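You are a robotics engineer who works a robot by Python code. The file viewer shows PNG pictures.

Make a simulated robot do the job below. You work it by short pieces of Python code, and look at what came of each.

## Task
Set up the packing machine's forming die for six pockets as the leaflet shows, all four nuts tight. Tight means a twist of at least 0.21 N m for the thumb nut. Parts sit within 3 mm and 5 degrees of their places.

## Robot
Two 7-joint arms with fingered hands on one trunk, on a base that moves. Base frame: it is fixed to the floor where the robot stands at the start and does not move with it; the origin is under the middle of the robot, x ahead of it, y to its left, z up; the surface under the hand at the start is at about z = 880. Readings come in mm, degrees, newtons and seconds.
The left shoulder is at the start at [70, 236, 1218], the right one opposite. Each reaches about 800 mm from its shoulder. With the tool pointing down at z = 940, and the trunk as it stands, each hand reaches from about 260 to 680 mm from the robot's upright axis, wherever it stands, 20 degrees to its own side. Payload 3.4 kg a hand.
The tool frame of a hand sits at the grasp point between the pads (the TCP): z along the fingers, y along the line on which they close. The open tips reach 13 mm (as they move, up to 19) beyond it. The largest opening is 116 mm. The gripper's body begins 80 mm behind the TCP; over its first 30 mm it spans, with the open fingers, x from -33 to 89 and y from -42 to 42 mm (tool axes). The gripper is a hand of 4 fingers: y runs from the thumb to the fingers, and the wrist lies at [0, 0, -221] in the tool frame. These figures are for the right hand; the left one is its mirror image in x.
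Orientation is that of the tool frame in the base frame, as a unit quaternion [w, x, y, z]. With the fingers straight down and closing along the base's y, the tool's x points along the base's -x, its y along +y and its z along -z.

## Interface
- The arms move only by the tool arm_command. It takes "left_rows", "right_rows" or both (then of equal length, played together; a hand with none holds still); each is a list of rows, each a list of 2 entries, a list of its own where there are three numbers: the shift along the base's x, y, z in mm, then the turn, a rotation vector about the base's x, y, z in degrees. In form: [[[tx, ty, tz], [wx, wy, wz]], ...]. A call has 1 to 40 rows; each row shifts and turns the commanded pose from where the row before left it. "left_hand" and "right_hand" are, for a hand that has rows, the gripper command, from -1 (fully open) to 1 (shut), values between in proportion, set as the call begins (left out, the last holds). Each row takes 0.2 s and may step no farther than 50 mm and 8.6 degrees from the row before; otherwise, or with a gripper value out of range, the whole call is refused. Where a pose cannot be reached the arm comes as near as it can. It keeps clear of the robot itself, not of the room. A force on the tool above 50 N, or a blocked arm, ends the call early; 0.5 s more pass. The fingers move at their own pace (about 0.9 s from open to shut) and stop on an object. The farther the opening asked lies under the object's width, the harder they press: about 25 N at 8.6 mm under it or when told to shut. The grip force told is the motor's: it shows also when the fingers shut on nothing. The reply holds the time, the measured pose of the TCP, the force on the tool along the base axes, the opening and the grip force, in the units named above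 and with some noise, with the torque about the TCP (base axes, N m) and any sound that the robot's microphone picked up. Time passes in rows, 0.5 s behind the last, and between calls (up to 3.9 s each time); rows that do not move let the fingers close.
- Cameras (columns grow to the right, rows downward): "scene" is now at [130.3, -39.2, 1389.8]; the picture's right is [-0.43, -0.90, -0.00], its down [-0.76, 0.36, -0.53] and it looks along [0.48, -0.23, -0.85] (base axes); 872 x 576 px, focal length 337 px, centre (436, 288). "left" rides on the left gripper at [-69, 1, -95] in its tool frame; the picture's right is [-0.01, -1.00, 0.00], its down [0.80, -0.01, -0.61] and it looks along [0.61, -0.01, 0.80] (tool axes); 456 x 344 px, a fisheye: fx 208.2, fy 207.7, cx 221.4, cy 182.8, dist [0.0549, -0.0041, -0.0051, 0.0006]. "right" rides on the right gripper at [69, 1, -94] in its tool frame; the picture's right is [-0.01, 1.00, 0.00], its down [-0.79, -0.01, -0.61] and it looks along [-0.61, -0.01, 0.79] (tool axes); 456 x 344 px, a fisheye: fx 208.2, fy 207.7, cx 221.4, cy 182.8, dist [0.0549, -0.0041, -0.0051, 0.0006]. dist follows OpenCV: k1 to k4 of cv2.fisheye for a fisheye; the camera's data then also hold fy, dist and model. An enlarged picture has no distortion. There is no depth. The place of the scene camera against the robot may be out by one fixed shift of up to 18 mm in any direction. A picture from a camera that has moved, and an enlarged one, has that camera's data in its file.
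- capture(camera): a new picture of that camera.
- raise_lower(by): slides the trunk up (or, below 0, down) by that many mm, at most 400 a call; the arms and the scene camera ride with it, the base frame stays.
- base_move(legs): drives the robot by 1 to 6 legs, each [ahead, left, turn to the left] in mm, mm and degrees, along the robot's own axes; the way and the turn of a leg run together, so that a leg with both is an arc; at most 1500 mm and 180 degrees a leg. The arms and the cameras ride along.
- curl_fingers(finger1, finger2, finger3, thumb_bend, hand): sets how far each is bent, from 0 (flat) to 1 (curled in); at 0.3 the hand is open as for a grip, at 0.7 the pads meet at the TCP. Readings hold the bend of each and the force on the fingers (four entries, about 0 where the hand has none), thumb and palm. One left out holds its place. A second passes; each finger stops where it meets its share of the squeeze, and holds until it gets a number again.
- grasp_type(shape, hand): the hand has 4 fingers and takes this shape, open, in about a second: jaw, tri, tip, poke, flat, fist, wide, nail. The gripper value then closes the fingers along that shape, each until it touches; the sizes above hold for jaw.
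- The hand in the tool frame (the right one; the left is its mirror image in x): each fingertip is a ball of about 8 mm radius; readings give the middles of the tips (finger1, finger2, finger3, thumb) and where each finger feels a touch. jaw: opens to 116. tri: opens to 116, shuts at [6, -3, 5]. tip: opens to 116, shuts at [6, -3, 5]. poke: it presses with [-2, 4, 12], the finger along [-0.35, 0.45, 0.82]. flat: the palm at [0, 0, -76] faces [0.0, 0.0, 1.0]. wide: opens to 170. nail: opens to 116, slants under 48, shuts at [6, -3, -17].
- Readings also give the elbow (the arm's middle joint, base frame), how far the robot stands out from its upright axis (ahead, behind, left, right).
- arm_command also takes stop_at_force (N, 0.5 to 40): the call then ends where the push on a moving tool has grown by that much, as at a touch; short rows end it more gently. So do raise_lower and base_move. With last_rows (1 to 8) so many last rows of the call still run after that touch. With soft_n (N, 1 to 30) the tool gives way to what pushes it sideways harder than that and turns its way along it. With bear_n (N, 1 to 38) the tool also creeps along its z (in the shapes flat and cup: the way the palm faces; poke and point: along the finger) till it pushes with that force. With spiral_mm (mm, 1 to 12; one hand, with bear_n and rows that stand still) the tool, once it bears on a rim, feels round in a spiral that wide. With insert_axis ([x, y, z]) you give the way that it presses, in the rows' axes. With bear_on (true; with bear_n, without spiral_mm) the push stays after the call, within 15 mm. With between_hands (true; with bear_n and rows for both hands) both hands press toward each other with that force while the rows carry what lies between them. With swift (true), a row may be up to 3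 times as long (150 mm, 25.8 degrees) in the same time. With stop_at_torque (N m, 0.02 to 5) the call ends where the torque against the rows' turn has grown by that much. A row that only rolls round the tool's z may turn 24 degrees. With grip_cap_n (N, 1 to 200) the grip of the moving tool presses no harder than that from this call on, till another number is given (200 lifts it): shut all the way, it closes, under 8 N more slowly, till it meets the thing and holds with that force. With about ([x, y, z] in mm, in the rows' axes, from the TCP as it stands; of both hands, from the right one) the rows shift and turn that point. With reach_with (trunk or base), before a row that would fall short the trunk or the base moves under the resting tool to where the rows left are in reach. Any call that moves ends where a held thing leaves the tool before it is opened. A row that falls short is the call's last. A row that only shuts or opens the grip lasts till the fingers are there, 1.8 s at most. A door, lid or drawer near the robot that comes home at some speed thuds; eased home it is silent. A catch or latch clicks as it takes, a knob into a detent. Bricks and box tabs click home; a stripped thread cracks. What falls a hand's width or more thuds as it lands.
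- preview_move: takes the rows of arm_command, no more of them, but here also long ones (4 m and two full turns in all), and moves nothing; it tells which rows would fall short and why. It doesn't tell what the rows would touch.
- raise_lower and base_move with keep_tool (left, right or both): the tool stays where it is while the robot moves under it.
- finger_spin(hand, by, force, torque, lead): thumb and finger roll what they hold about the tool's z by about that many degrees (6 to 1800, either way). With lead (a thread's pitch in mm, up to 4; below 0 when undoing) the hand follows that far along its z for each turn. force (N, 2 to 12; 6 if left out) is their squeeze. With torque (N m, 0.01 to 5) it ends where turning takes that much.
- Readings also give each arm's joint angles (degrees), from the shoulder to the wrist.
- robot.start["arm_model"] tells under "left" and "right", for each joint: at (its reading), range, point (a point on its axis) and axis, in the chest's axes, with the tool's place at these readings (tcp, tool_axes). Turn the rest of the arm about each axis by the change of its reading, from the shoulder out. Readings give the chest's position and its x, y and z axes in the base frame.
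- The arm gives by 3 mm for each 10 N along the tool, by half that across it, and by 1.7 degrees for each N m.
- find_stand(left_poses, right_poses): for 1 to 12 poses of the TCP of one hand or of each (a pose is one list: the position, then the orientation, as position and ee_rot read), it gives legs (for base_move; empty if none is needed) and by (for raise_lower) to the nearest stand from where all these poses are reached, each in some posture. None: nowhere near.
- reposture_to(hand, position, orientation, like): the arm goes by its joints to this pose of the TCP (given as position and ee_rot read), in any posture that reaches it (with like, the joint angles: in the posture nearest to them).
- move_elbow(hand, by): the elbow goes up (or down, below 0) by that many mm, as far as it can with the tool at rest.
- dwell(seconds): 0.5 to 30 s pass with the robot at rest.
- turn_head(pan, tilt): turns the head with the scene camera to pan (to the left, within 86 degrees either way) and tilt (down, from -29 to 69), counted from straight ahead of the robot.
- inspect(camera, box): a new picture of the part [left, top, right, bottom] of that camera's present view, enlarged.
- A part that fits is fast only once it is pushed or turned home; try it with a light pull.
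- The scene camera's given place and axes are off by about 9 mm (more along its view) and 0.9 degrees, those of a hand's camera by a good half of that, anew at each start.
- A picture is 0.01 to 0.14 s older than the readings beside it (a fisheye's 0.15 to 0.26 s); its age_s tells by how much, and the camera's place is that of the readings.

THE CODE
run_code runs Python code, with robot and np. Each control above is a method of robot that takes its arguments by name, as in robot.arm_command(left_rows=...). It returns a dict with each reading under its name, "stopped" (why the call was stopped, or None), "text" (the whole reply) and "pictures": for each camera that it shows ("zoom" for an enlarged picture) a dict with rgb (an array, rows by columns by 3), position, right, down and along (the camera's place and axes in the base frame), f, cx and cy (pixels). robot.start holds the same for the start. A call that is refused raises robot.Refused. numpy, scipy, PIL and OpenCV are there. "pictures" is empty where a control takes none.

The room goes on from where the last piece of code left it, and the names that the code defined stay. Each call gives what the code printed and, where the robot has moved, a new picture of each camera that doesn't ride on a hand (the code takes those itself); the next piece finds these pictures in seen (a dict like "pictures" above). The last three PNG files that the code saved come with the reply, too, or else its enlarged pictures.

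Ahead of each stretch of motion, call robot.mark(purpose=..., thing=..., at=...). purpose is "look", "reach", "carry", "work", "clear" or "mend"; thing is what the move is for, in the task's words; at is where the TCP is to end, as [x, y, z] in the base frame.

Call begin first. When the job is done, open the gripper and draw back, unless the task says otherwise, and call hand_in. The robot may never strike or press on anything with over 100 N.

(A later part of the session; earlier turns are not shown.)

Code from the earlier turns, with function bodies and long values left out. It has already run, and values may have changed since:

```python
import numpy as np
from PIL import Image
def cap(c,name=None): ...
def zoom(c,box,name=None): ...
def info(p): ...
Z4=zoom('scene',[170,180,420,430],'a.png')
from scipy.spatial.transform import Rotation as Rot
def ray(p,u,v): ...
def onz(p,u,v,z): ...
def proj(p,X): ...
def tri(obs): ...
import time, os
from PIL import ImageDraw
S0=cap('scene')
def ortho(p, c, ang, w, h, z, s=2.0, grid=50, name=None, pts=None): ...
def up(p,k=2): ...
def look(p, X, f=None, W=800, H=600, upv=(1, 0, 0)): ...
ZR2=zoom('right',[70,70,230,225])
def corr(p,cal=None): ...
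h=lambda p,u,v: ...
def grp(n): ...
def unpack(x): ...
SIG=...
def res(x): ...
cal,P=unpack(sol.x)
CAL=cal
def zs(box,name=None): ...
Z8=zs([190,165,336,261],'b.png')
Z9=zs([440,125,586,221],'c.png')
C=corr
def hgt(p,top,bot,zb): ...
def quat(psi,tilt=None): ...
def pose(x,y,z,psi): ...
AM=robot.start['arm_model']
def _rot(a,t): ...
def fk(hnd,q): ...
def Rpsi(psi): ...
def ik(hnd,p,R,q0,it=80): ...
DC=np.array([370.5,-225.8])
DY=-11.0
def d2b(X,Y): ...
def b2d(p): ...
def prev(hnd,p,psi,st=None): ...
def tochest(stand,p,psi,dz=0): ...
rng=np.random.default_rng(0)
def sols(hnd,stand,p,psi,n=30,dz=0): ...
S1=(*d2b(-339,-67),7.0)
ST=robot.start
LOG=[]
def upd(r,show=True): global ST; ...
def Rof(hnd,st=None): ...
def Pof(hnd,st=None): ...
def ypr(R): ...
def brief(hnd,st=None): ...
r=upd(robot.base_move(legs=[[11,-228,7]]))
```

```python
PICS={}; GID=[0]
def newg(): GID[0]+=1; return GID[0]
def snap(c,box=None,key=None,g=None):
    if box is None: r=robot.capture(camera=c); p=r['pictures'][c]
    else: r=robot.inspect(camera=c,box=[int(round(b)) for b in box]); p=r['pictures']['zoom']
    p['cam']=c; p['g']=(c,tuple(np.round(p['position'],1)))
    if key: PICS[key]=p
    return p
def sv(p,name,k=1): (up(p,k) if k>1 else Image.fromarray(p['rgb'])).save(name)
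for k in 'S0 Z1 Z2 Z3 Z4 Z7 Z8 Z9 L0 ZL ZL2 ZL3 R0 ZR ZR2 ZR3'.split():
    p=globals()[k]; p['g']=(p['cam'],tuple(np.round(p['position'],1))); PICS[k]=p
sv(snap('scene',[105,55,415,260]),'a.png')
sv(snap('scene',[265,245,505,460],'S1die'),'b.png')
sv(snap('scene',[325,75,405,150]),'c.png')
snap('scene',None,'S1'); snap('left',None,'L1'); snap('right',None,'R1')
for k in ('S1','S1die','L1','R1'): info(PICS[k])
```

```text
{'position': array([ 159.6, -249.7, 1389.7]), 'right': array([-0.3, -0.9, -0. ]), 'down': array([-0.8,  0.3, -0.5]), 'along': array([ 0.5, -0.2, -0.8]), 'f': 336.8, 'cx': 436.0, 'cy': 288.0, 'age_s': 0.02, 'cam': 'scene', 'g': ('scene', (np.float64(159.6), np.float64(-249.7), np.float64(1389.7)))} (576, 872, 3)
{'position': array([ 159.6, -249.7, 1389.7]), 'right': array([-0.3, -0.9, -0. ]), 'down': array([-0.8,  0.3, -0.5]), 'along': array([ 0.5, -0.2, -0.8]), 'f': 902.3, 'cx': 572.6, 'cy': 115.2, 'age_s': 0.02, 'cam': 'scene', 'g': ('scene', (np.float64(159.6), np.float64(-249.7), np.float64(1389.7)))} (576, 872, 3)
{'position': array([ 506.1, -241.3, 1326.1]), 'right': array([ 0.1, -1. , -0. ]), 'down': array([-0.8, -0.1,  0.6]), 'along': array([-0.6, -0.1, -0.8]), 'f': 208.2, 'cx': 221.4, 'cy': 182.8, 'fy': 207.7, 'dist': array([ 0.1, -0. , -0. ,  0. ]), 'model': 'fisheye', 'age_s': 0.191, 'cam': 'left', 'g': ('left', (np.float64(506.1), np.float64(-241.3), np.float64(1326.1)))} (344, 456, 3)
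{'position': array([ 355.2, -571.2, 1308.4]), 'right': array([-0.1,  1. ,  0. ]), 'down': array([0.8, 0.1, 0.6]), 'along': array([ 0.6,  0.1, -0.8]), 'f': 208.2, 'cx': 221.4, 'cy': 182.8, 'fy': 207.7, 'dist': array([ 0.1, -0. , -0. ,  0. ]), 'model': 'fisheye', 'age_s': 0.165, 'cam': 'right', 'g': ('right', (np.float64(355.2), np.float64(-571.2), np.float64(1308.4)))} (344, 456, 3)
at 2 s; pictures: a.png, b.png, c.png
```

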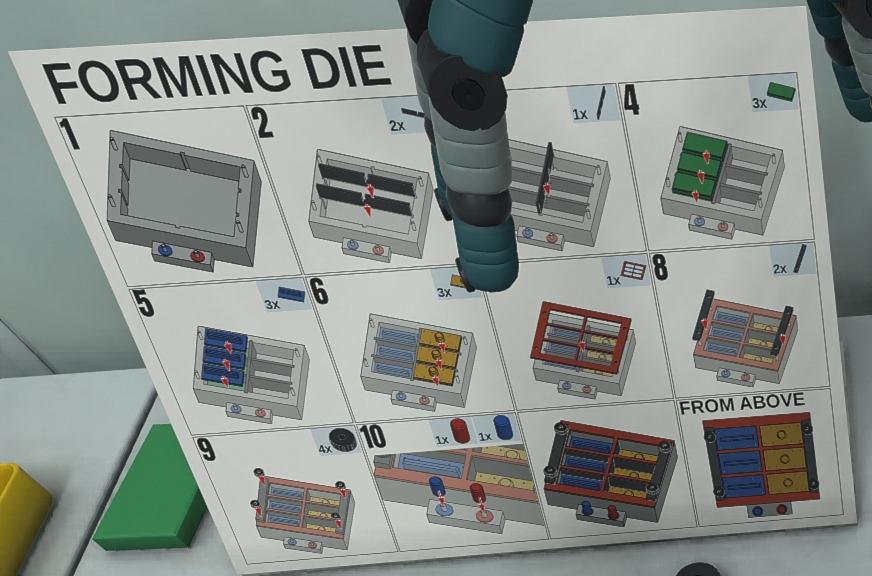

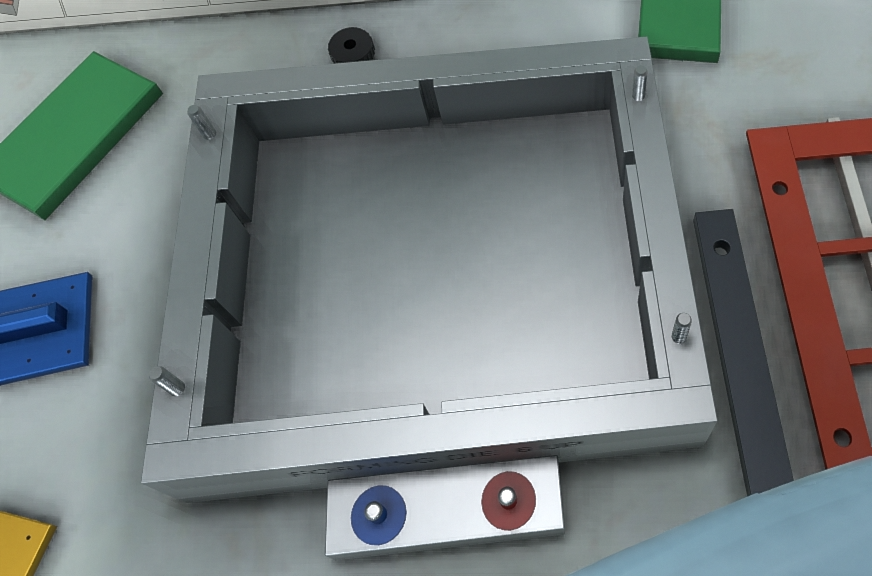

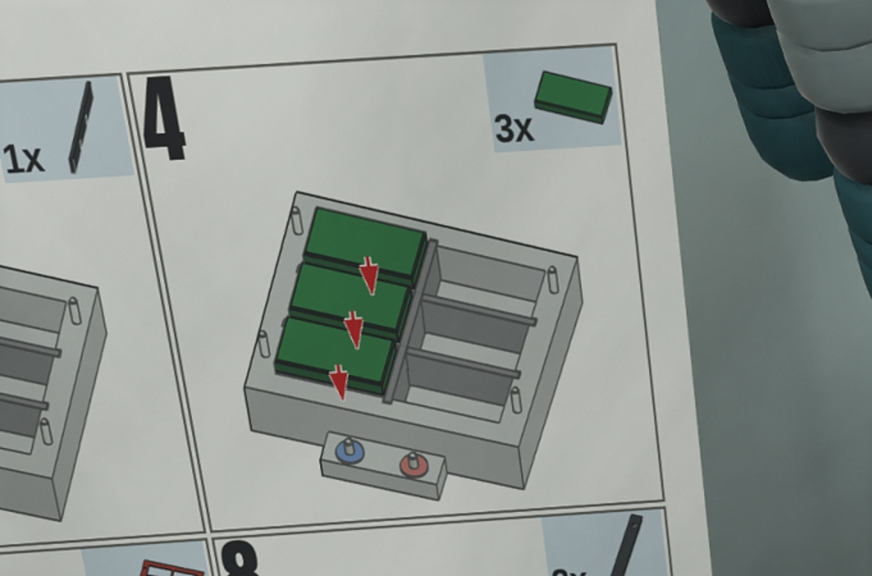

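```python
SRC=r'''
import numpy as np, cv2
from scipy.ndimage import map_coordinates, gaussian_filter
PAR={}; PRI={}; OBJ={}; OBS=[]
def setp(n,v,s): PAR[n]=float(v); PRI[n]=(float(v),float(s))
def seg(A,B,n): 
    A=np.array(A,float);B=np.array(B,float); t=(np.linspace(0.08,0.92,n) if n>1 else np.array([.5]))[:,None]
    d=(B-A)/(np.linalg.norm(B-A)+1e-9); return A+(B-A)*t, np.tile(d,(n,1))
def circ(c,r,n=16):
    a=np.arange(n)*2*np.pi/n; return np.array(c,float)+r*np.stack([np.cos(a),np.sin(a),0*a],1), np.stack([-np.sin(a),np.cos(a),0*a],1)
def rect(x0,x1,y0,y1,z,nx,ny): return [seg((x0,y0,z),(x1,y0,z),nx),seg((x0,y1,z),(x1,y1,z),nx),seg((x0,y0,z),(x0,y1,z),ny),seg((x1,y0,z),(x1,y1,z),ny)]
def boxe(a,b,z0,z1,nx,ny,nz=0,bottom=True):
    e=rect(-a,a,-b,b,z1,nx,ny)
    if bottom: e+=rect(-a,a,-b,b,z0,nx,ny)
    if nz: e+=[seg((i*a,j*b,z0),(i*a,j*b,z1),nz) for i in (-1,1) for j in (-1,1)]
    return e
def m_die(d):
    a,b,H,ia,ib,dep,sx,sw,ux,uy,uh,px,py,bh,dr=[d('die.'+k) for k in 'a b H ia ib dep sx sw ux uy uh px py bh dr'.split()]
    e=rect(-a,a,-b,b,H,20,24); s=sw/2
    for j in (-1,1):
        for x0,x1 in ((-ia,-sx-s),(-sx+s,sx-s),(sx+s,ia)):
            e.append(seg((x0,j*ib,H),(x1,j*ib,H),6)); e.append(seg((x0,j*ib,H-dep),(x1,j*ib,H-dep),4))
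        for y0,y1 in ((-ib,-s),(s,ib)):
            e.append(seg((j*ia,y0,H),(j*ia,y1,H),10)); e.append(seg((j*ia,y0,H-dep),(j*ia,y1,H-dep),6))
        for x in (-sx-s,-sx+s,sx-s,sx+s): e.append(seg((x,j*(ib+1.5),H),(x,j*(ib+4.5),H),2))
        for y in (-s,s): e.append(seg((j*(ia+1.5),y,H),(j*(ia+4.5),y,H),2))
        e.append(circ((px,j*py,bh),dr,20))
    bx=[(-a,a,ib,b,0,H),(-a,a,-b,-ib,0,H),(ia,a,-b,b,0,H),(-a,-ia,-b,b,0,H),(px-20,-a,-60,60,0,bh)]
    bx+=[(i*ux-4.5,i*ux+4.5,j*uy-4.5,j*uy+4.5,H,H+uh+1) for i in (-1,1) for j in (-1,1)]+[(px-4.5,px+4.5,j*py-4.5,j*py+4.5,bh,bh+16) for j in (-1,1)]
    return e,bx
def m_div(d):   # cross divider, length along y
    t,L,h=d('div.t')/2,d('div.L')/2,d('div.h'); s=4
    e=[seg((i*t,j*s,h),(i*t,j*L,h),10) for i in (-1,1) for j in (-1,1)]+[seg((i*t,-L,0),(i*t,L,0),16) for i in (-1,1)]
    e+=[seg((-t,j*L,h),(t,j*L,h),2) for j in (-1,1)]+[seg((i*t,j*L,0),(i*t,j*L,h),6) for i in (-1,1) for j in (-1,1)]
    return e,[(-t,t,-L,L,0,h)]
def m_long(d):
    t,L,h=d('div.t')/2,d('long.L')/2,d('div.h')
    return boxe(t,L,0,h,2,18,6),[(-t,t,-L,L,0,h)]
def m_G(d):
    a,b,h=d('G.a'),d('G.b'),d('G.h'); return boxe(a,b,0,h,8,14,2),[(-a,a,-b,b,0,h)]
def m_B(d):
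    a,b,h,ra,rb,rh=[d(k) for k in ('I.a','I.b','I.h','B.ra','B.rb','B.rh')]
    return boxe(a,b,0,h,8,14),[(-a,a,-b,b,0,h),(-ra,ra,-rb,rb,h,h+rh)]
def m_Y(d):
    a,b,h,r,rh=[d(k) for k in ('I.a','I.b','I.h','Y.r','Y.rh')]
    return boxe(a,b,0,h,8,14),[(-a,a,-b,b,0,h),(-r,r,-r,r,h,h+rh)]
def m_bar(d):  # length along x
    a,b,h,r=[d('bar.'+k) for k in 'a b h r'.split()]; u=d('die.ux')
    return boxe(a,b,0,h,18,4,2)+[circ((i*u,0,h),r,12) for i in (-1,1)],[(-a,a,-b,b,0,h)]
def m_frame(d):
    a,b,h,ia,ib,w,r=[d('fr.'+k) for k in 'a b h ia ib w r'.split()]; sx=d('die.sx'); s=w/2
    e=rect(-a,a,-b,b,h,20,24)
    for x0,x1 in ((-ia,-sx-s),(-sx+s,sx-s),(sx+s,ia)):
        for y0,y1 in ((-ib,-s),(s,ib)): e+=rect(x0,x1,y0,y1,h,4,6)
    e+=[circ((i*d('die.ux'),j*d('die.uy'),h),r,12) for i in (-1,1) for j in (-1,1)]
    return e,[(-a,a,ib,b,0,h),(-a,a,-b,-ib,0,h),(ia,a,-b,b,0,h),(-a,-ia,-b,b,0,h),(-ia,ia,-s,s,0,h),(sx-s,sx+s,-ib,ib,0,h),(-sx-s,-sx+s,-ib,ib,0,h)]
def m_nut(d):
    r,h,q=d('nut.r'),d('nut.h'),d('nut.q'); k=r*.707
    return [circ((0,0,h),r,24),circ((0,0,h),q,12),circ((0,0,0),r,24)],[('cyl',r,0,h)]
def m_cap(d):
    r,h=d('cap.r'),d('cap.h'); return [circ((0,0,h-1.5),r,24),circ((0,0,0),r,24)],[('cyl',r,0,h-1.5)]
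MODEL=dict(die=m_die,div=m_div,long=m_long,G=m_G,B=m_B,Y=m_Y,bar=m_bar,frame=m_frame,nut=m_nut,cap=m_cap)
def addobj(n,typ,x,y,yaw,z=0.,sz=1e-3,stilt=1e-3,sxy=20,syaw=10):
    OBJ[n]=typ
    for k,v,s in (('x',x,sxy),('y',y,sxy),('z',z,sz),('yaw',yaw,syaw),('rx',0,stilt),('ry',0,stilt)): setp(n+'.'+k,v,s)
def opose(n,d):
    return (Rot.from_rotvec(np.radians([d(n+'.rx'),d(n+'.ry'),0]))*Rot.from_euler('z',d(n+'.yaw'),degrees=True)).as_matrix(), np.array([d(n+'.x'),d(n+'.y'),d(n+'.z')+d('table')])
def gk(p): return 'g:%s:%.1f,%.1f,%.1f'%(p['cam'],*p['position'])
GS={'scene':(.6,.08),'left':(.5,.1),'right':(.5,.1)}
def camc(p,d=None):
    g=gk(p)
    if g+'0' not in PAR:
        for i in range(6): setp(g+str(i),0,GS[p['cam']][i//3])
    d=d or PAR.get
    return corr(p,{p['cam']:np.array([d(p['cam']+str(i))+d(g+str(i)) for i in range(6)])})
def geom(n,d=None):
    d=d or PAR.get; e,bx=MODEL[OBJ[n]](d); R,t=opose(n,d)
    return np.concatenate([a for a,b in e])@R.T+t, np.concatenate([b for a,b in e])@R.T, np.concatenate([np.full(len(a),i) for i,(a,b) in enumerate(e)])
def hidden(X,o,names,pad=-0.12):
    hid=np.zeros(len(X),bool)
    for n in names:
        e,bx=MODEL[OBJ[n]](PAR.get); R,t=opose(n,PAR.get); A=(X-t)@R; D=(o-t)@R-A; D=np.where(abs(D)<1e-9,1e-9,D)
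        for b in bx:
            if b[0]=='cyl':
                for s in (0.5,1,2,4,8,12,20):
                    Q=A+D/np.linalg.norm(D,axis=1)[:,None]*s; hid|=(np.hypot(Q[:,0],Q[:,1])<b[1]+pad)&(Q[:,2]>b[2]+.05)&(Q[:,2]<b[3]-.05)
                continue
            lo=np.array(b[0::2])-pad; hi=np.array(b[1::2])+pad; t0=(lo-A)/D; t1=(hi-A)/D
            tn=np.minimum(t0,t1).max(1); tf=np.maximum(t0,t1).min(1); hid|=(tn<tf)&(tf>0)&(tn<1)
    return hid
def robotmask(p):
    if '_m' not in p:
        im=gaussian_filter(p['rgb'].astype(float),(1.5,1.5,0)); r,g,b=im[...,0],im[...,1],im[...,2]
        m=(g>1.4*r+2)&(b>1.4*r+2)&(b<1.3*g)&(g<1.25*b)
        m|=(b>1.25*r)&(b>140)&(g>1.12*r)&(b<1.25*g)
        m=cv2.morphologyEx(m.astype(np.uint8),cv2.MORPH_OPEN,np.ones((5,5),np.uint8)); p['_m']=cv2.dilate(m,np.ones((9,9),np.uint8))>0
    return p['_m']
def measure(p,n,scene,win=2.0,minpx=2.5,thr=3.0,keep=None):
    c=camc(p); X,T,ei=geom(n); uv=proj(c,X); tv=proj(c,X+0.2*T)-uv; ln=np.linalg.norm(tv,axis=1); tv/=ln[:,None]+1e-12; nv=np.stack([-tv[:,1],tv[:,0]],1)
    H,W=p['rgb'].shape[:2]; dist=np.linalg.norm(X-c['position'],axis=1); cs=((X-c['position'])@c['along'])/dist
    sc=p['f']/dist/(1 if p.get('model')=='fisheye' else np.maximum(cs,.2)**1.3)
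    ok=(uv[:,0]>4)&(uv[:,1]>4)&(uv[:,0]<W-4)&(uv[:,1]<H-4)&(cs>0.1)&~hidden(X,c['position'],set(scene)|{n})
    if keep is not None: ok&=keep(X,ei)
    ii=np.where(ok)[0]; ii=ii[~robotmask(p)[uv[ii,1].astype(int),uv[ii,0].astype(int)]]
    if '_s' not in p: p['_s']=gaussian_filter(np.sqrt(p['rgb'].astype(np.float32)+4)*16,(.6,.6,0))
    out=[]
    for i in ii:
        k=max(minpx,win*sc[i]); s=np.arange(-k-1,k+1.01,.25); tt=np.array([-1.5,-.75,0,.75,1.5])
        Q=uv[i]-.5+s[:,None,None]*nv[i]+tt[None,:,None]*tv[i]
        pr=np.stack([map_coordinates(p['_s'][...,ch],[Q[...,1],Q[...,0]],order=1,mode='nearest').mean(1) for ch in range(3)],1)
        g=np.linalg.norm(pr[4:]-pr[:-4],axis=1); sm=s[2:-2]
        pk=[j for j in range(1,len(g)-1) if g[j]>=g[j-1] and g[j]>g[j+1] and g[j]>thr]
        if not pk: continue
        j=max(pk,key=lambda j:g[j]*np.exp(-.5*(sm[j]/(.7*k))**2)); off=sm[j]+.125*(g[j-1]-g[j+1])/(g[j-1]-2*g[j]+g[j+1]-1e-9)
        out.append((i,*(uv[i]+off*nv[i]),*nv[i],np.hypot(.35,.2*sc[i]),sc[i]))
    if len(out)<3: return None
    o=np.array(out); idx=o[:,0].astype(int); cnt=np.bincount(ei[idx],minlength=ei.max()+1)[ei[idx]]
    return dict(p=p,n=n,idx=idx,uv=o[:,1:3],nv=o[:,3:5],sig=o[:,5],w=1/np.sqrt(np.maximum(1,cnt/3)),sc=o[:,6])
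def ptobs(p,n,fn,u,v,sig=1.0):
    return dict(p=p,n=n,fn=fn,uv=np.array([[u,v],[u,v]],float),nv=np.eye(2),sig=np.full(2,sig),w=np.ones(2),sc=np.ones(2))
def opts(o,d):
    if 'fn' in o:
        R,t=opose(o['n'],d); return np.tile(R@np.array(o['fn'](d),float)+t,(2,1))
    return geom(o['n'],d)[0][o['idx']]
def ores(o,X,c): return ((proj(c,X)-o['uv'])*o['nv']).sum(1)/o['sig']
def solve(obs,free=None,it=3,extra=()):
    for _ in range(it):
        blocks=[]; names={}
        for o in obs:
            du=set(); dc=set()
            def g1(k): du.add(k); return PAR[k]
            def g2(k): dc.add(k); return PAR[k]
            c=camc(o['p'],g2); X=opts(o,g1); r=ores(o,X,c); cols={}
            for k in du|dc:
                if PRI[k][1]<2e-3 or (free is not None and not free(k)): continue
                PAR[k]+=.01; cols[k]=((ores(o,opts(o,PAR.get),c) if k in du else ores(o,X,camc(o['p'])))-r)/.01; PAR[k]-=.01; names.setdefault(k,len(names))
            blocks.append((r,cols,o['w']/np.sqrt(1+(r/1.5)**2)))
        for fn,ks in extra:
            r=np.atleast_1d(fn(PAR.get)); cols={}
            for k in ks:
                if PRI[k][1]<2e-3 or (free is not None and not free(k)): continue
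                PAR[k]+=.01; cols[k]=(np.atleast_1d(fn(PAR.get))-r)/.01; PAR[k]-=.01; names.setdefault(k,len(names))
            blocks.append((r,cols,np.ones(len(r))))
        N=len(names); A=np.zeros((N,N)); b=np.zeros(N)
        for r,cols,w in blocks:
            if not cols: continue
            ix=[names[k] for k in cols]; J=np.stack(list(cols.values()),1)*w[:,None]; A[np.ix_(ix,ix)]+=J.T@J; b[ix]-=J.T@(r*w)
        for k,i in names.items(): A[i,i]+=1/PRI[k][1]**2; b[i]-=(PAR[k]-PRI[k][0])/PRI[k][1]**2
        dx=np.linalg.solve(A,b)
        for k,i in names.items(): PAR[k]+=dx[i]
    sd=np.sqrt(np.diag(np.linalg.inv(A))); return {k:sd[i] for k,i in names.items()}
def overlay(p,objs,scene=(),k=2,obs=(),crop=None):
    im=up(p,k) if k>1 else Image.fromarray(p['rgb']); d=ImageDraw.Draw(im); c=camc(p)
    for n in objs:
        X,T,ei=geom(n); v=~hidden(X,c['position'],set(scene)|set(objs))&((X-c['position'])@c['along']>10)
        for a,b in zip(proj(c,X[v]-.8*T[v])*k,proj(c,X[v]+.8*T[v])*k): d.line([tuple(a),tuple(b)],fill=(255,255,0))
    for o in obs:
        if o['p'] is p:
            for u,v in o['uv']*k: d.ellipse([u-1,v-1,u+1,v+1],fill=(255,0,255))
    return im.crop([x*k for x in crop]) if crop else im
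def show(*ns):
    for n in ns: print(n,' '.join('%s=%.2f'%(k[len(n):].lstrip('.'),PAR[k]) for k in PAR if (k.startswith(n+'.') or (k[:-1]==n)) and PRI[k][1]>2e-3))
'''
exec(SRC); open('fitlib.py','w').write(SRC)
setp('table',878,5)
for c in CAL:
    for i in range(6): setp(c+str(i),0,SIG[c][i]); PAR[c+str(i)]=CAL[c][i]
for k,v in dict(a=118.4,b=139.7,H=56.5,ia=94.3,ib=114,dep=44,sx=32.4,sw=8,ux=74.5,uy=128.3,uh=27,px=-137,py=33.5,bh=21,dr=14).items(): setp('die.'+k,v,4)
for k,v in {'div.t':6,'div.L':238,'div.h':44,'long.L':199,'G.a':28,'G.b':54,'G.h':12.5,'I.a':28,'I.b':54,'I.h':6,'B.ra':6,'B.rb':42,'B.rh':16,'Y.r':12,'Y.rh':16,'bar.a':100,'bar.b':12,'bar.h':10.5,'bar.r':5,
 'fr.a':118.4,'fr.b':140,'fr.h':4,'fr.ia':94,'fr.ib':114,'fr.w':8,'fr.r':5,'nut.r':15,'nut.h':12,'nut.q':4,'cap.r':10,'cap.h':28}.items(): setp(k,v,3)
addobj('die','die',370.5,-225.8,-10.8)
addobj('D1','div',546.7,-632.3,-11.3,z=3,sz=2); addobj('D3','long',585.9,-639.7,-11.3,z=3,sz=2); addobj('D2','div',625.2,-647.6,-11.3,z=3,sz=2)
def fromholes(n):
    A=np.array([P[n+k] for k in 'abcd']); c=A.mean(0); v=A[0]-A[1]+A[3]-A[2]; return c[0],c[1],np.degrees(np.arctan2(v[1],v[0]))-90
for n in ('Y1','Y2','Y3'): addobj(n,'Y',*fromholes(n))
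def fromcorners(p,uv,z):
    A=np.array([onz(corr(p),*q,z) for q in uv]); c=A.mean(0); v=A[1]-A[0]+A[2]-A[3]
    print(np.linalg.norm(A[1]-A[0]),np.linalg.norm(A[2]-A[1])); return c[0],c[1],np.degrees(np.arctan2(v[1],v[0]))-90
addobj('G1','G',*fromcorners(Z4,[(533,128),(463,227),(528,249),(594,147)],890.5))
addobj('G2','G',*fromcorners(Z8,[(143,399),(195,171),(355,152),(321,375)],890.5))
addobj('G3','G',*fromcorners(ZR2,[(751/2,455/2),(693/2,622/2),(785/2,651/2),(851/2,492/2)],890.5))
addobj('B1','B',*fromcorners(Z4,[(259,375),(233,529),(329,514),(345,363)],884))
addobj('B2','B',*fromcorners(Z4,[(582,290),(434,337),(446,403),(600,352)],884))
addobj('B3','B',*fromcorners(Z9,[(217,316),(216,133),(357,137),(369,320)],884))
addobj('barA','bar',256.5,-377.1,-10.8); addobj('barB','bar',506.8,-638.7,75.8)
addobj('F','frame',256.6,-550.2,-11.0,z=12,sz=3)
for n in ('nutB','nutL','nutR','nutBR'): addobj(n,'nut',*P[n][:2],0,syaw=1e-3)
for n in ('capR','capB'): addobj(n,'cap',*P[n][:2],0,syaw=1e-3)
SCENE=list(OBJ)
def box_of(p,X,pad=8):
    uv=proj(camc(p),X); H,W=p['rgb'].shape[:2]; return [max(0,uv[:,0].min()-pad),max(0,uv[:,1].min()-pad),min(W,uv[:,0].max()+pad),min(H,uv[:,1].max()+pad)]
for c,k in (('scene','S1'),('left','L1'),('right','R1')):
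    for grp_,ns in dict(die=['die'],rack=['D1','D2','D3','barB'],far=['G3','B3','nutBR','capB'],lft=['G1','B2','nutL','Y3'],lft2=['Y1','Y2','B1'],fr=['F','barA','nutR','capR']).items():
        b=box_of(PICS[k],np.concatenate([geom(n)[0] for n in ns]))
        if b[2]-b[0]>20 and b[3]-b[1]>20 and not(c=='right' and grp_.startswith('lft')):
            try: snap(c,b,k+grp_); print(k+grp_,np.round(b),PICS[k+grp_]['f'])
            except Exception as e: print(k,grp_,e)
overlay(PICS['S1die'],SCENE,k=2).save('a.png'); overlay(PICS['L1die'],SCENE,k=2).save('b.png'); overlay(PICS['R1rack'],SCENE,k=2).save('c.png')
```

```text
107.54929767743306 57.4917355436469
108.48389847190327 55.282616371310624
107.90798074026611 54.499683516244566
106.00229182776864 58.93231290294607
109.56886237135286 53.67467813525694
108.81192581891136 56.5708833742015
S1die [269. 252. 495. 454.] 960.4
S1rack [488. 158. 634. 242.] 2011.6
S1far [415. 156. 511. 276.] 1616.6
S1lft [141. 256. 291. 492.] 822.0
S1lft2 [ 62. 271. 193. 455.] 1054.3
S1fr [472. 246. 731. 466.] 881.8
L1die [121.  32. 297. 187.] 426.7
L1rack [344.   8. 445. 122.] 251.9
L1far [283.   0. 395.  93.] 250.1
L1lft [ 54.   0. 144. 158.] 225.7
L1lft2 [ 16.   0.  75. 123.] 253.5
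L1fr [234. 106. 385. 219.] 481.5
R1die [304.  11. 441. 166.] 221.3
R1rack [117.  90. 243. 194.] 664.5
R1far [201. 101. 303. 210.] 800.7
R1fr [142.   0. 356.  90.] 297.2
at 2 s; pictures: a.png, b.png, c.png
```

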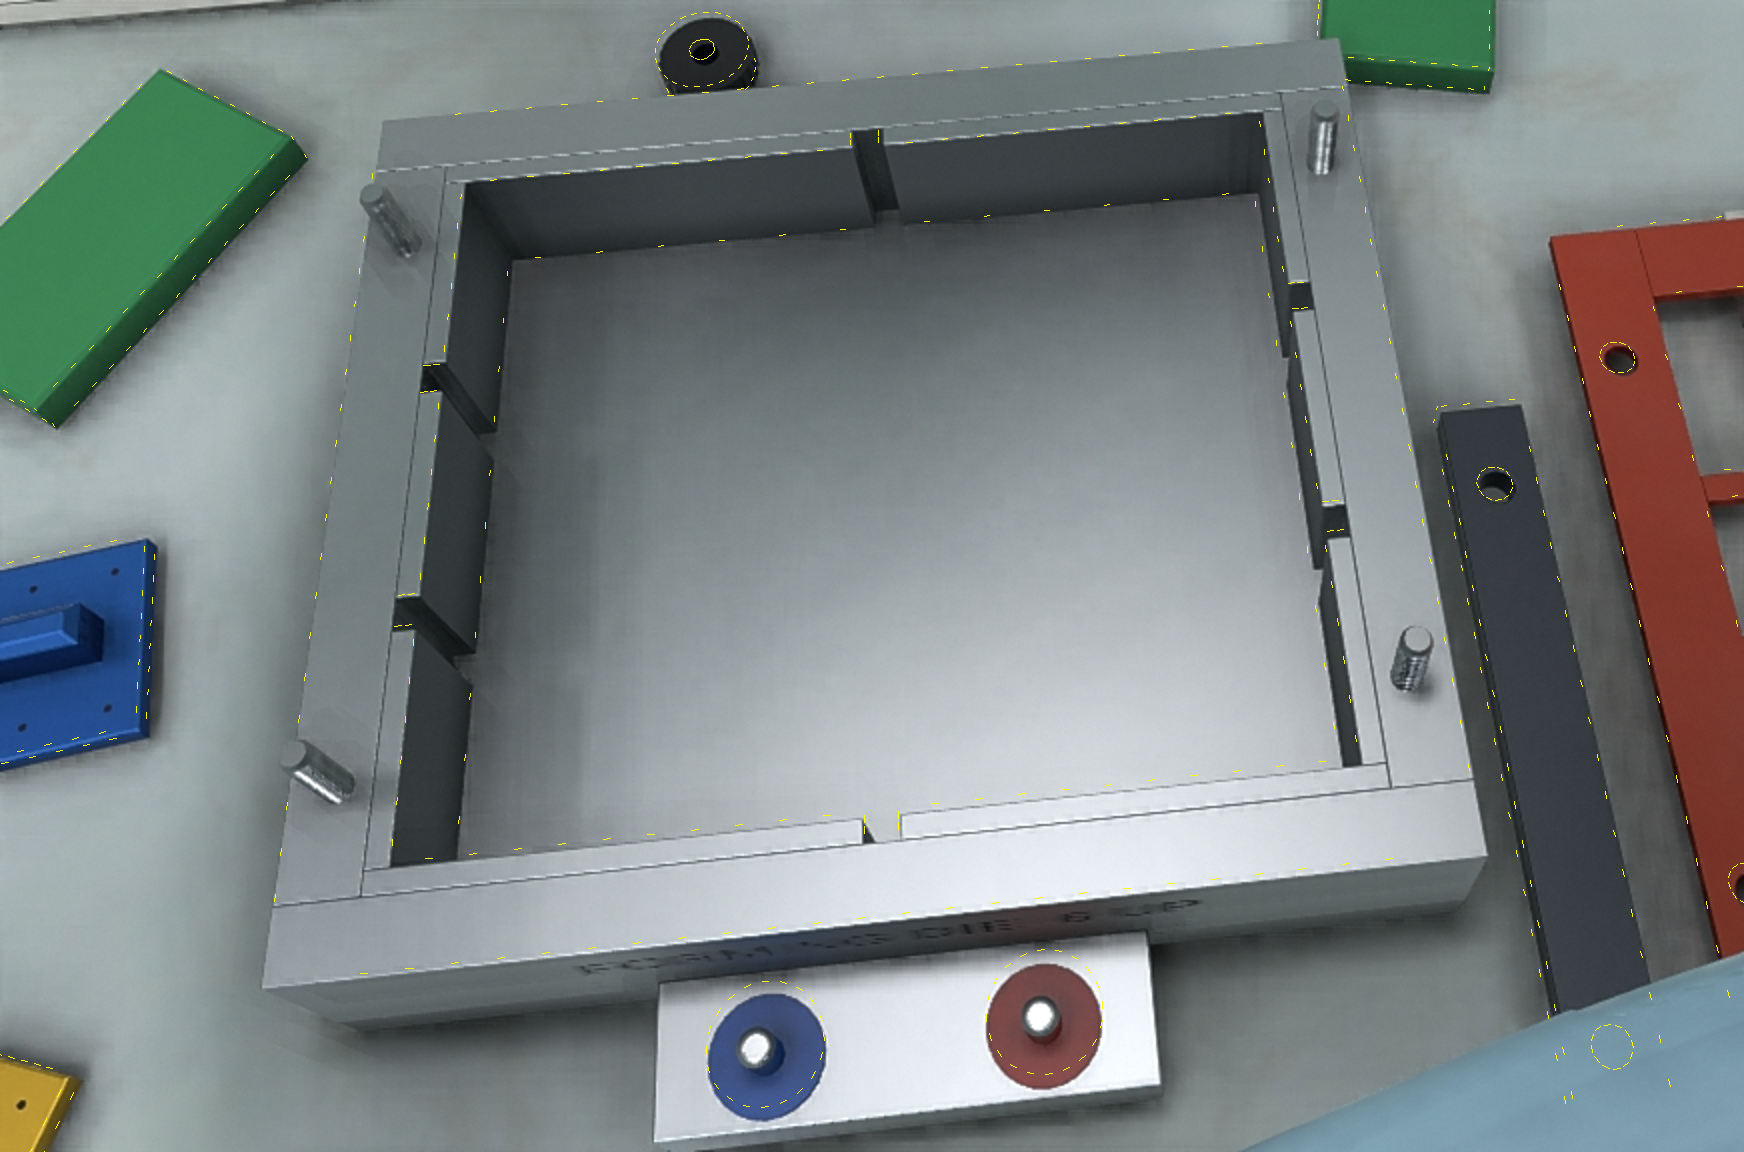

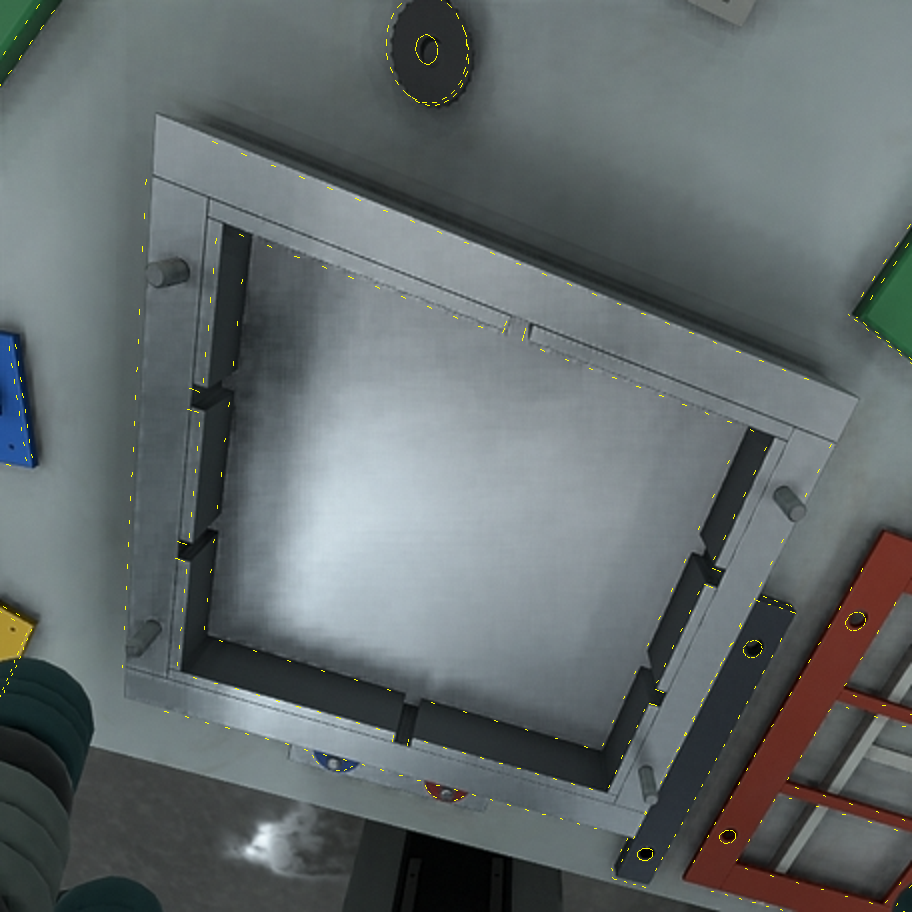

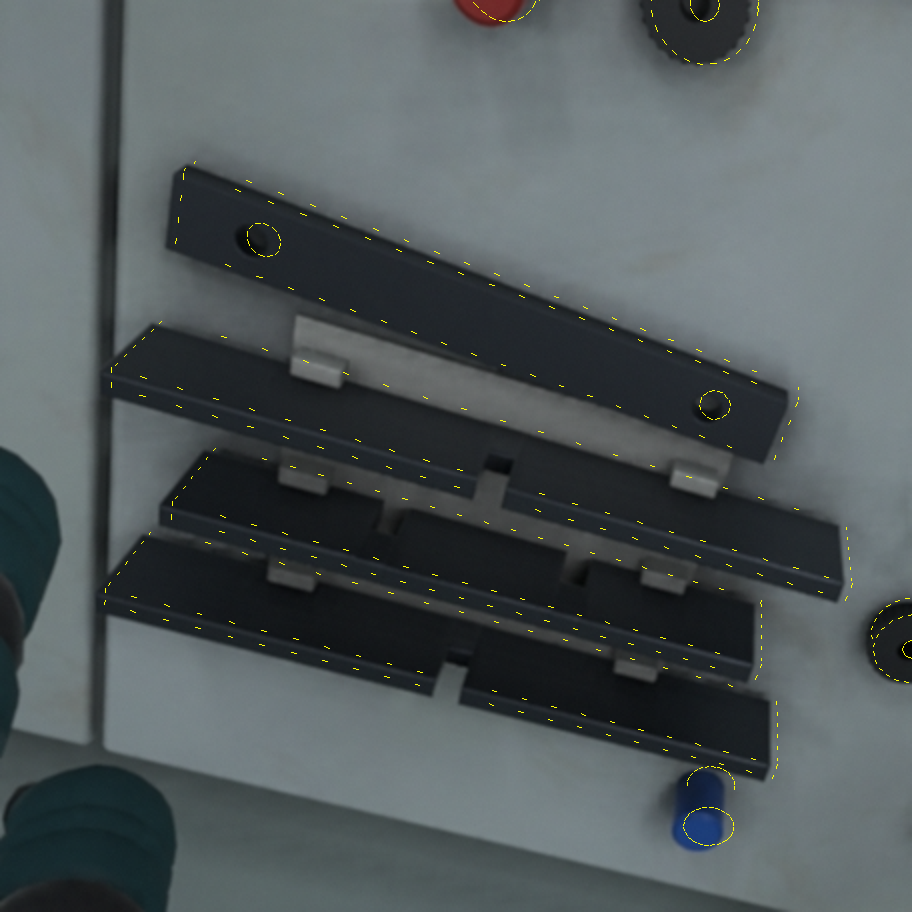

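```python
np.set_printoptions(precision=2)
stud=lambda i,j:(lambda d:(i*d('die.ux'),j*d('die.uy'),d('die.H')+d('die.uh')))
pin=lambda j:(lambda d:(d('die.px'),j*d('die.py'),d('die.bh')+d('die.ph')))
setp('die.ph',14,4)
PO=[]
for k,s,pts in [('S1die',2,[(374,197),(1325,112),(1416,641),(297,756)]),('L1die',2,[(158,273),(797,510),(651,797),None]),('Z1',1,[(74,146),(514,65),(631,280),(126,386)]),('ZR',1,[None,None,(69,230),(319,290)]),('ZL',1,[(72,212),None,None,None])]:
    for ij,q in zip([(1,1),(1,-1),(-1,-1),(-1,1)],pts):
        if q: PO.append(ptobs(PICS[k],'die',stud(*ij),q[0]/s,q[1]/s))
for k,s,pts in [('S1die',2,[(755,1047),(1040,1016)]),('Z1',1,[(347,507),(476,478)]),('ZR',1,[(244,188),(179,170)])]:
    for j,q in zip((1,-1),pts): PO.append(ptobs(PICS[k],'die',pin(j),q[0]/s,q[1]/s))
USE=[k for k in PICS if PICS[k].get('model')!='fisheye' and k not in('S0','S1')]
def meas_all(keys,objs,scene,win,**kw):
    out=[]
    for k in keys:
        for n in objs:
            o=measure(PICS[k],n,scene,win,**kw)
            if o: out.append(o)
    return out
t=time.time()
PAR['die.px']=-140
for win in (3.5,2.2,1.3):
    OBS=meas_all(USE,SCENE,SCENE,win); sd=solve(OBS+PO,it=3); print(win,len(OBS),time.time()-t)
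show('scene','left','right','die','div','long','G','I','bar','fr','nut','cap',*SCENE[1:]); print(PAR['table'],sd['table'],sd['die.b'],sd['die.x'],[round(sd['right%d'%i],2) for i in range(6)])
overlay(PICS['S1die'],SCENE,k=2).save('a.png'); overlay(PICS['S1rack'],SCENE,k=2).save('b.png'); overlay(PICS['R1rack'],SCENE,k=2).save('c.png')
```

```text
3.5 249 31.812387466430664
2.2 249 55.22175216674805
1.3 249 80.47950720787048
scene 0=-1.11 1=11.67 2=-13.59 3=-0.25 4=-0.85 5=-0.83
left 0=3.05 1=-5.48 2=-1.68 3=0.18 4=-0.18 5=0.40
right 0=1.56 1=0.69 2=-7.76 3=0.38 4=-0.25 5=-0.13
die a=119.92 b=141.05 H=57.74 ia=95.95 ib=115.11 dep=44.85 sx=33.27 sw=8.94 ux=75.61 uy=129.09 uh=26.78 px=-140.14 py=33.28 bh=22.13 dr=14.12 x=372.07 y=-226.24 yaw=-11.20 ph=13.69
div t=7.94 L=239.40 h=42.45
long L=200.98
G a=28.48 b=54.79 h=13.28
I a=28.54 b=54.78 h=6.08
bar a=100.73 b=11.96 h=10.70 r=4.72
fr a=119.87 b=141.12 h=3.84 ia=95.91 ib=115.07 w=7.88 r=4.71
nut r=14.93 h=12.24 q=4.04
cap r=10.50 h=28.93
D1 x=547.89 y=-636.20 z=6.01 yaw=-11.17
D3 x=587.53 y=-644.04 z=6.00 yaw=-11.17
D2 x=627.14 y=-651.98 z=5.77 yaw=-11.16
Y1 x=588.47 y=160.18 yaw=-8.94
Y2 x=509.33 y=191.76 yaw=-10.09
Y3 x=292.69 y=63.26 yaw=-29.86
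G1 x=537.39 y=-11.04 yaw=44.45
G2 x=753.71 y=149.49 yaw=-104.17
G3 x=526.80 y=-440.36 yaw=-112.75
B1 x=398.63 y=194.97 yaw=75.78
B2 x=406.23 y=36.68 yaw=-3.43
B3 x=673.51 y=-414.07 yaw=-117.50
barA x=256.29 y=-378.13 yaw=-10.95
barB x=508.15 y=-642.46 yaw=75.52
F x=255.97 y=-552.72 z=11.84 yaw=-11.20
nutB x=549.09 y=-201.65
nutL x=504.73 y=95.91
nutR x=408.27 y=-583.90
nutBR x=613.16 y=-485.59
capR x=407.37 y=-638.78
capB x=698.75 y=-556.78
874.512154954671 2.0764547456094946 0.32520811503755614 1.7166114094836584 [np.float64(1.7), np.float64(1.81), np.float64(1.99), np.float64(0.07), np.float64(0.1), np.float64(0.11)]
at 2 s; pictures: a.png, b.png, c.png
```

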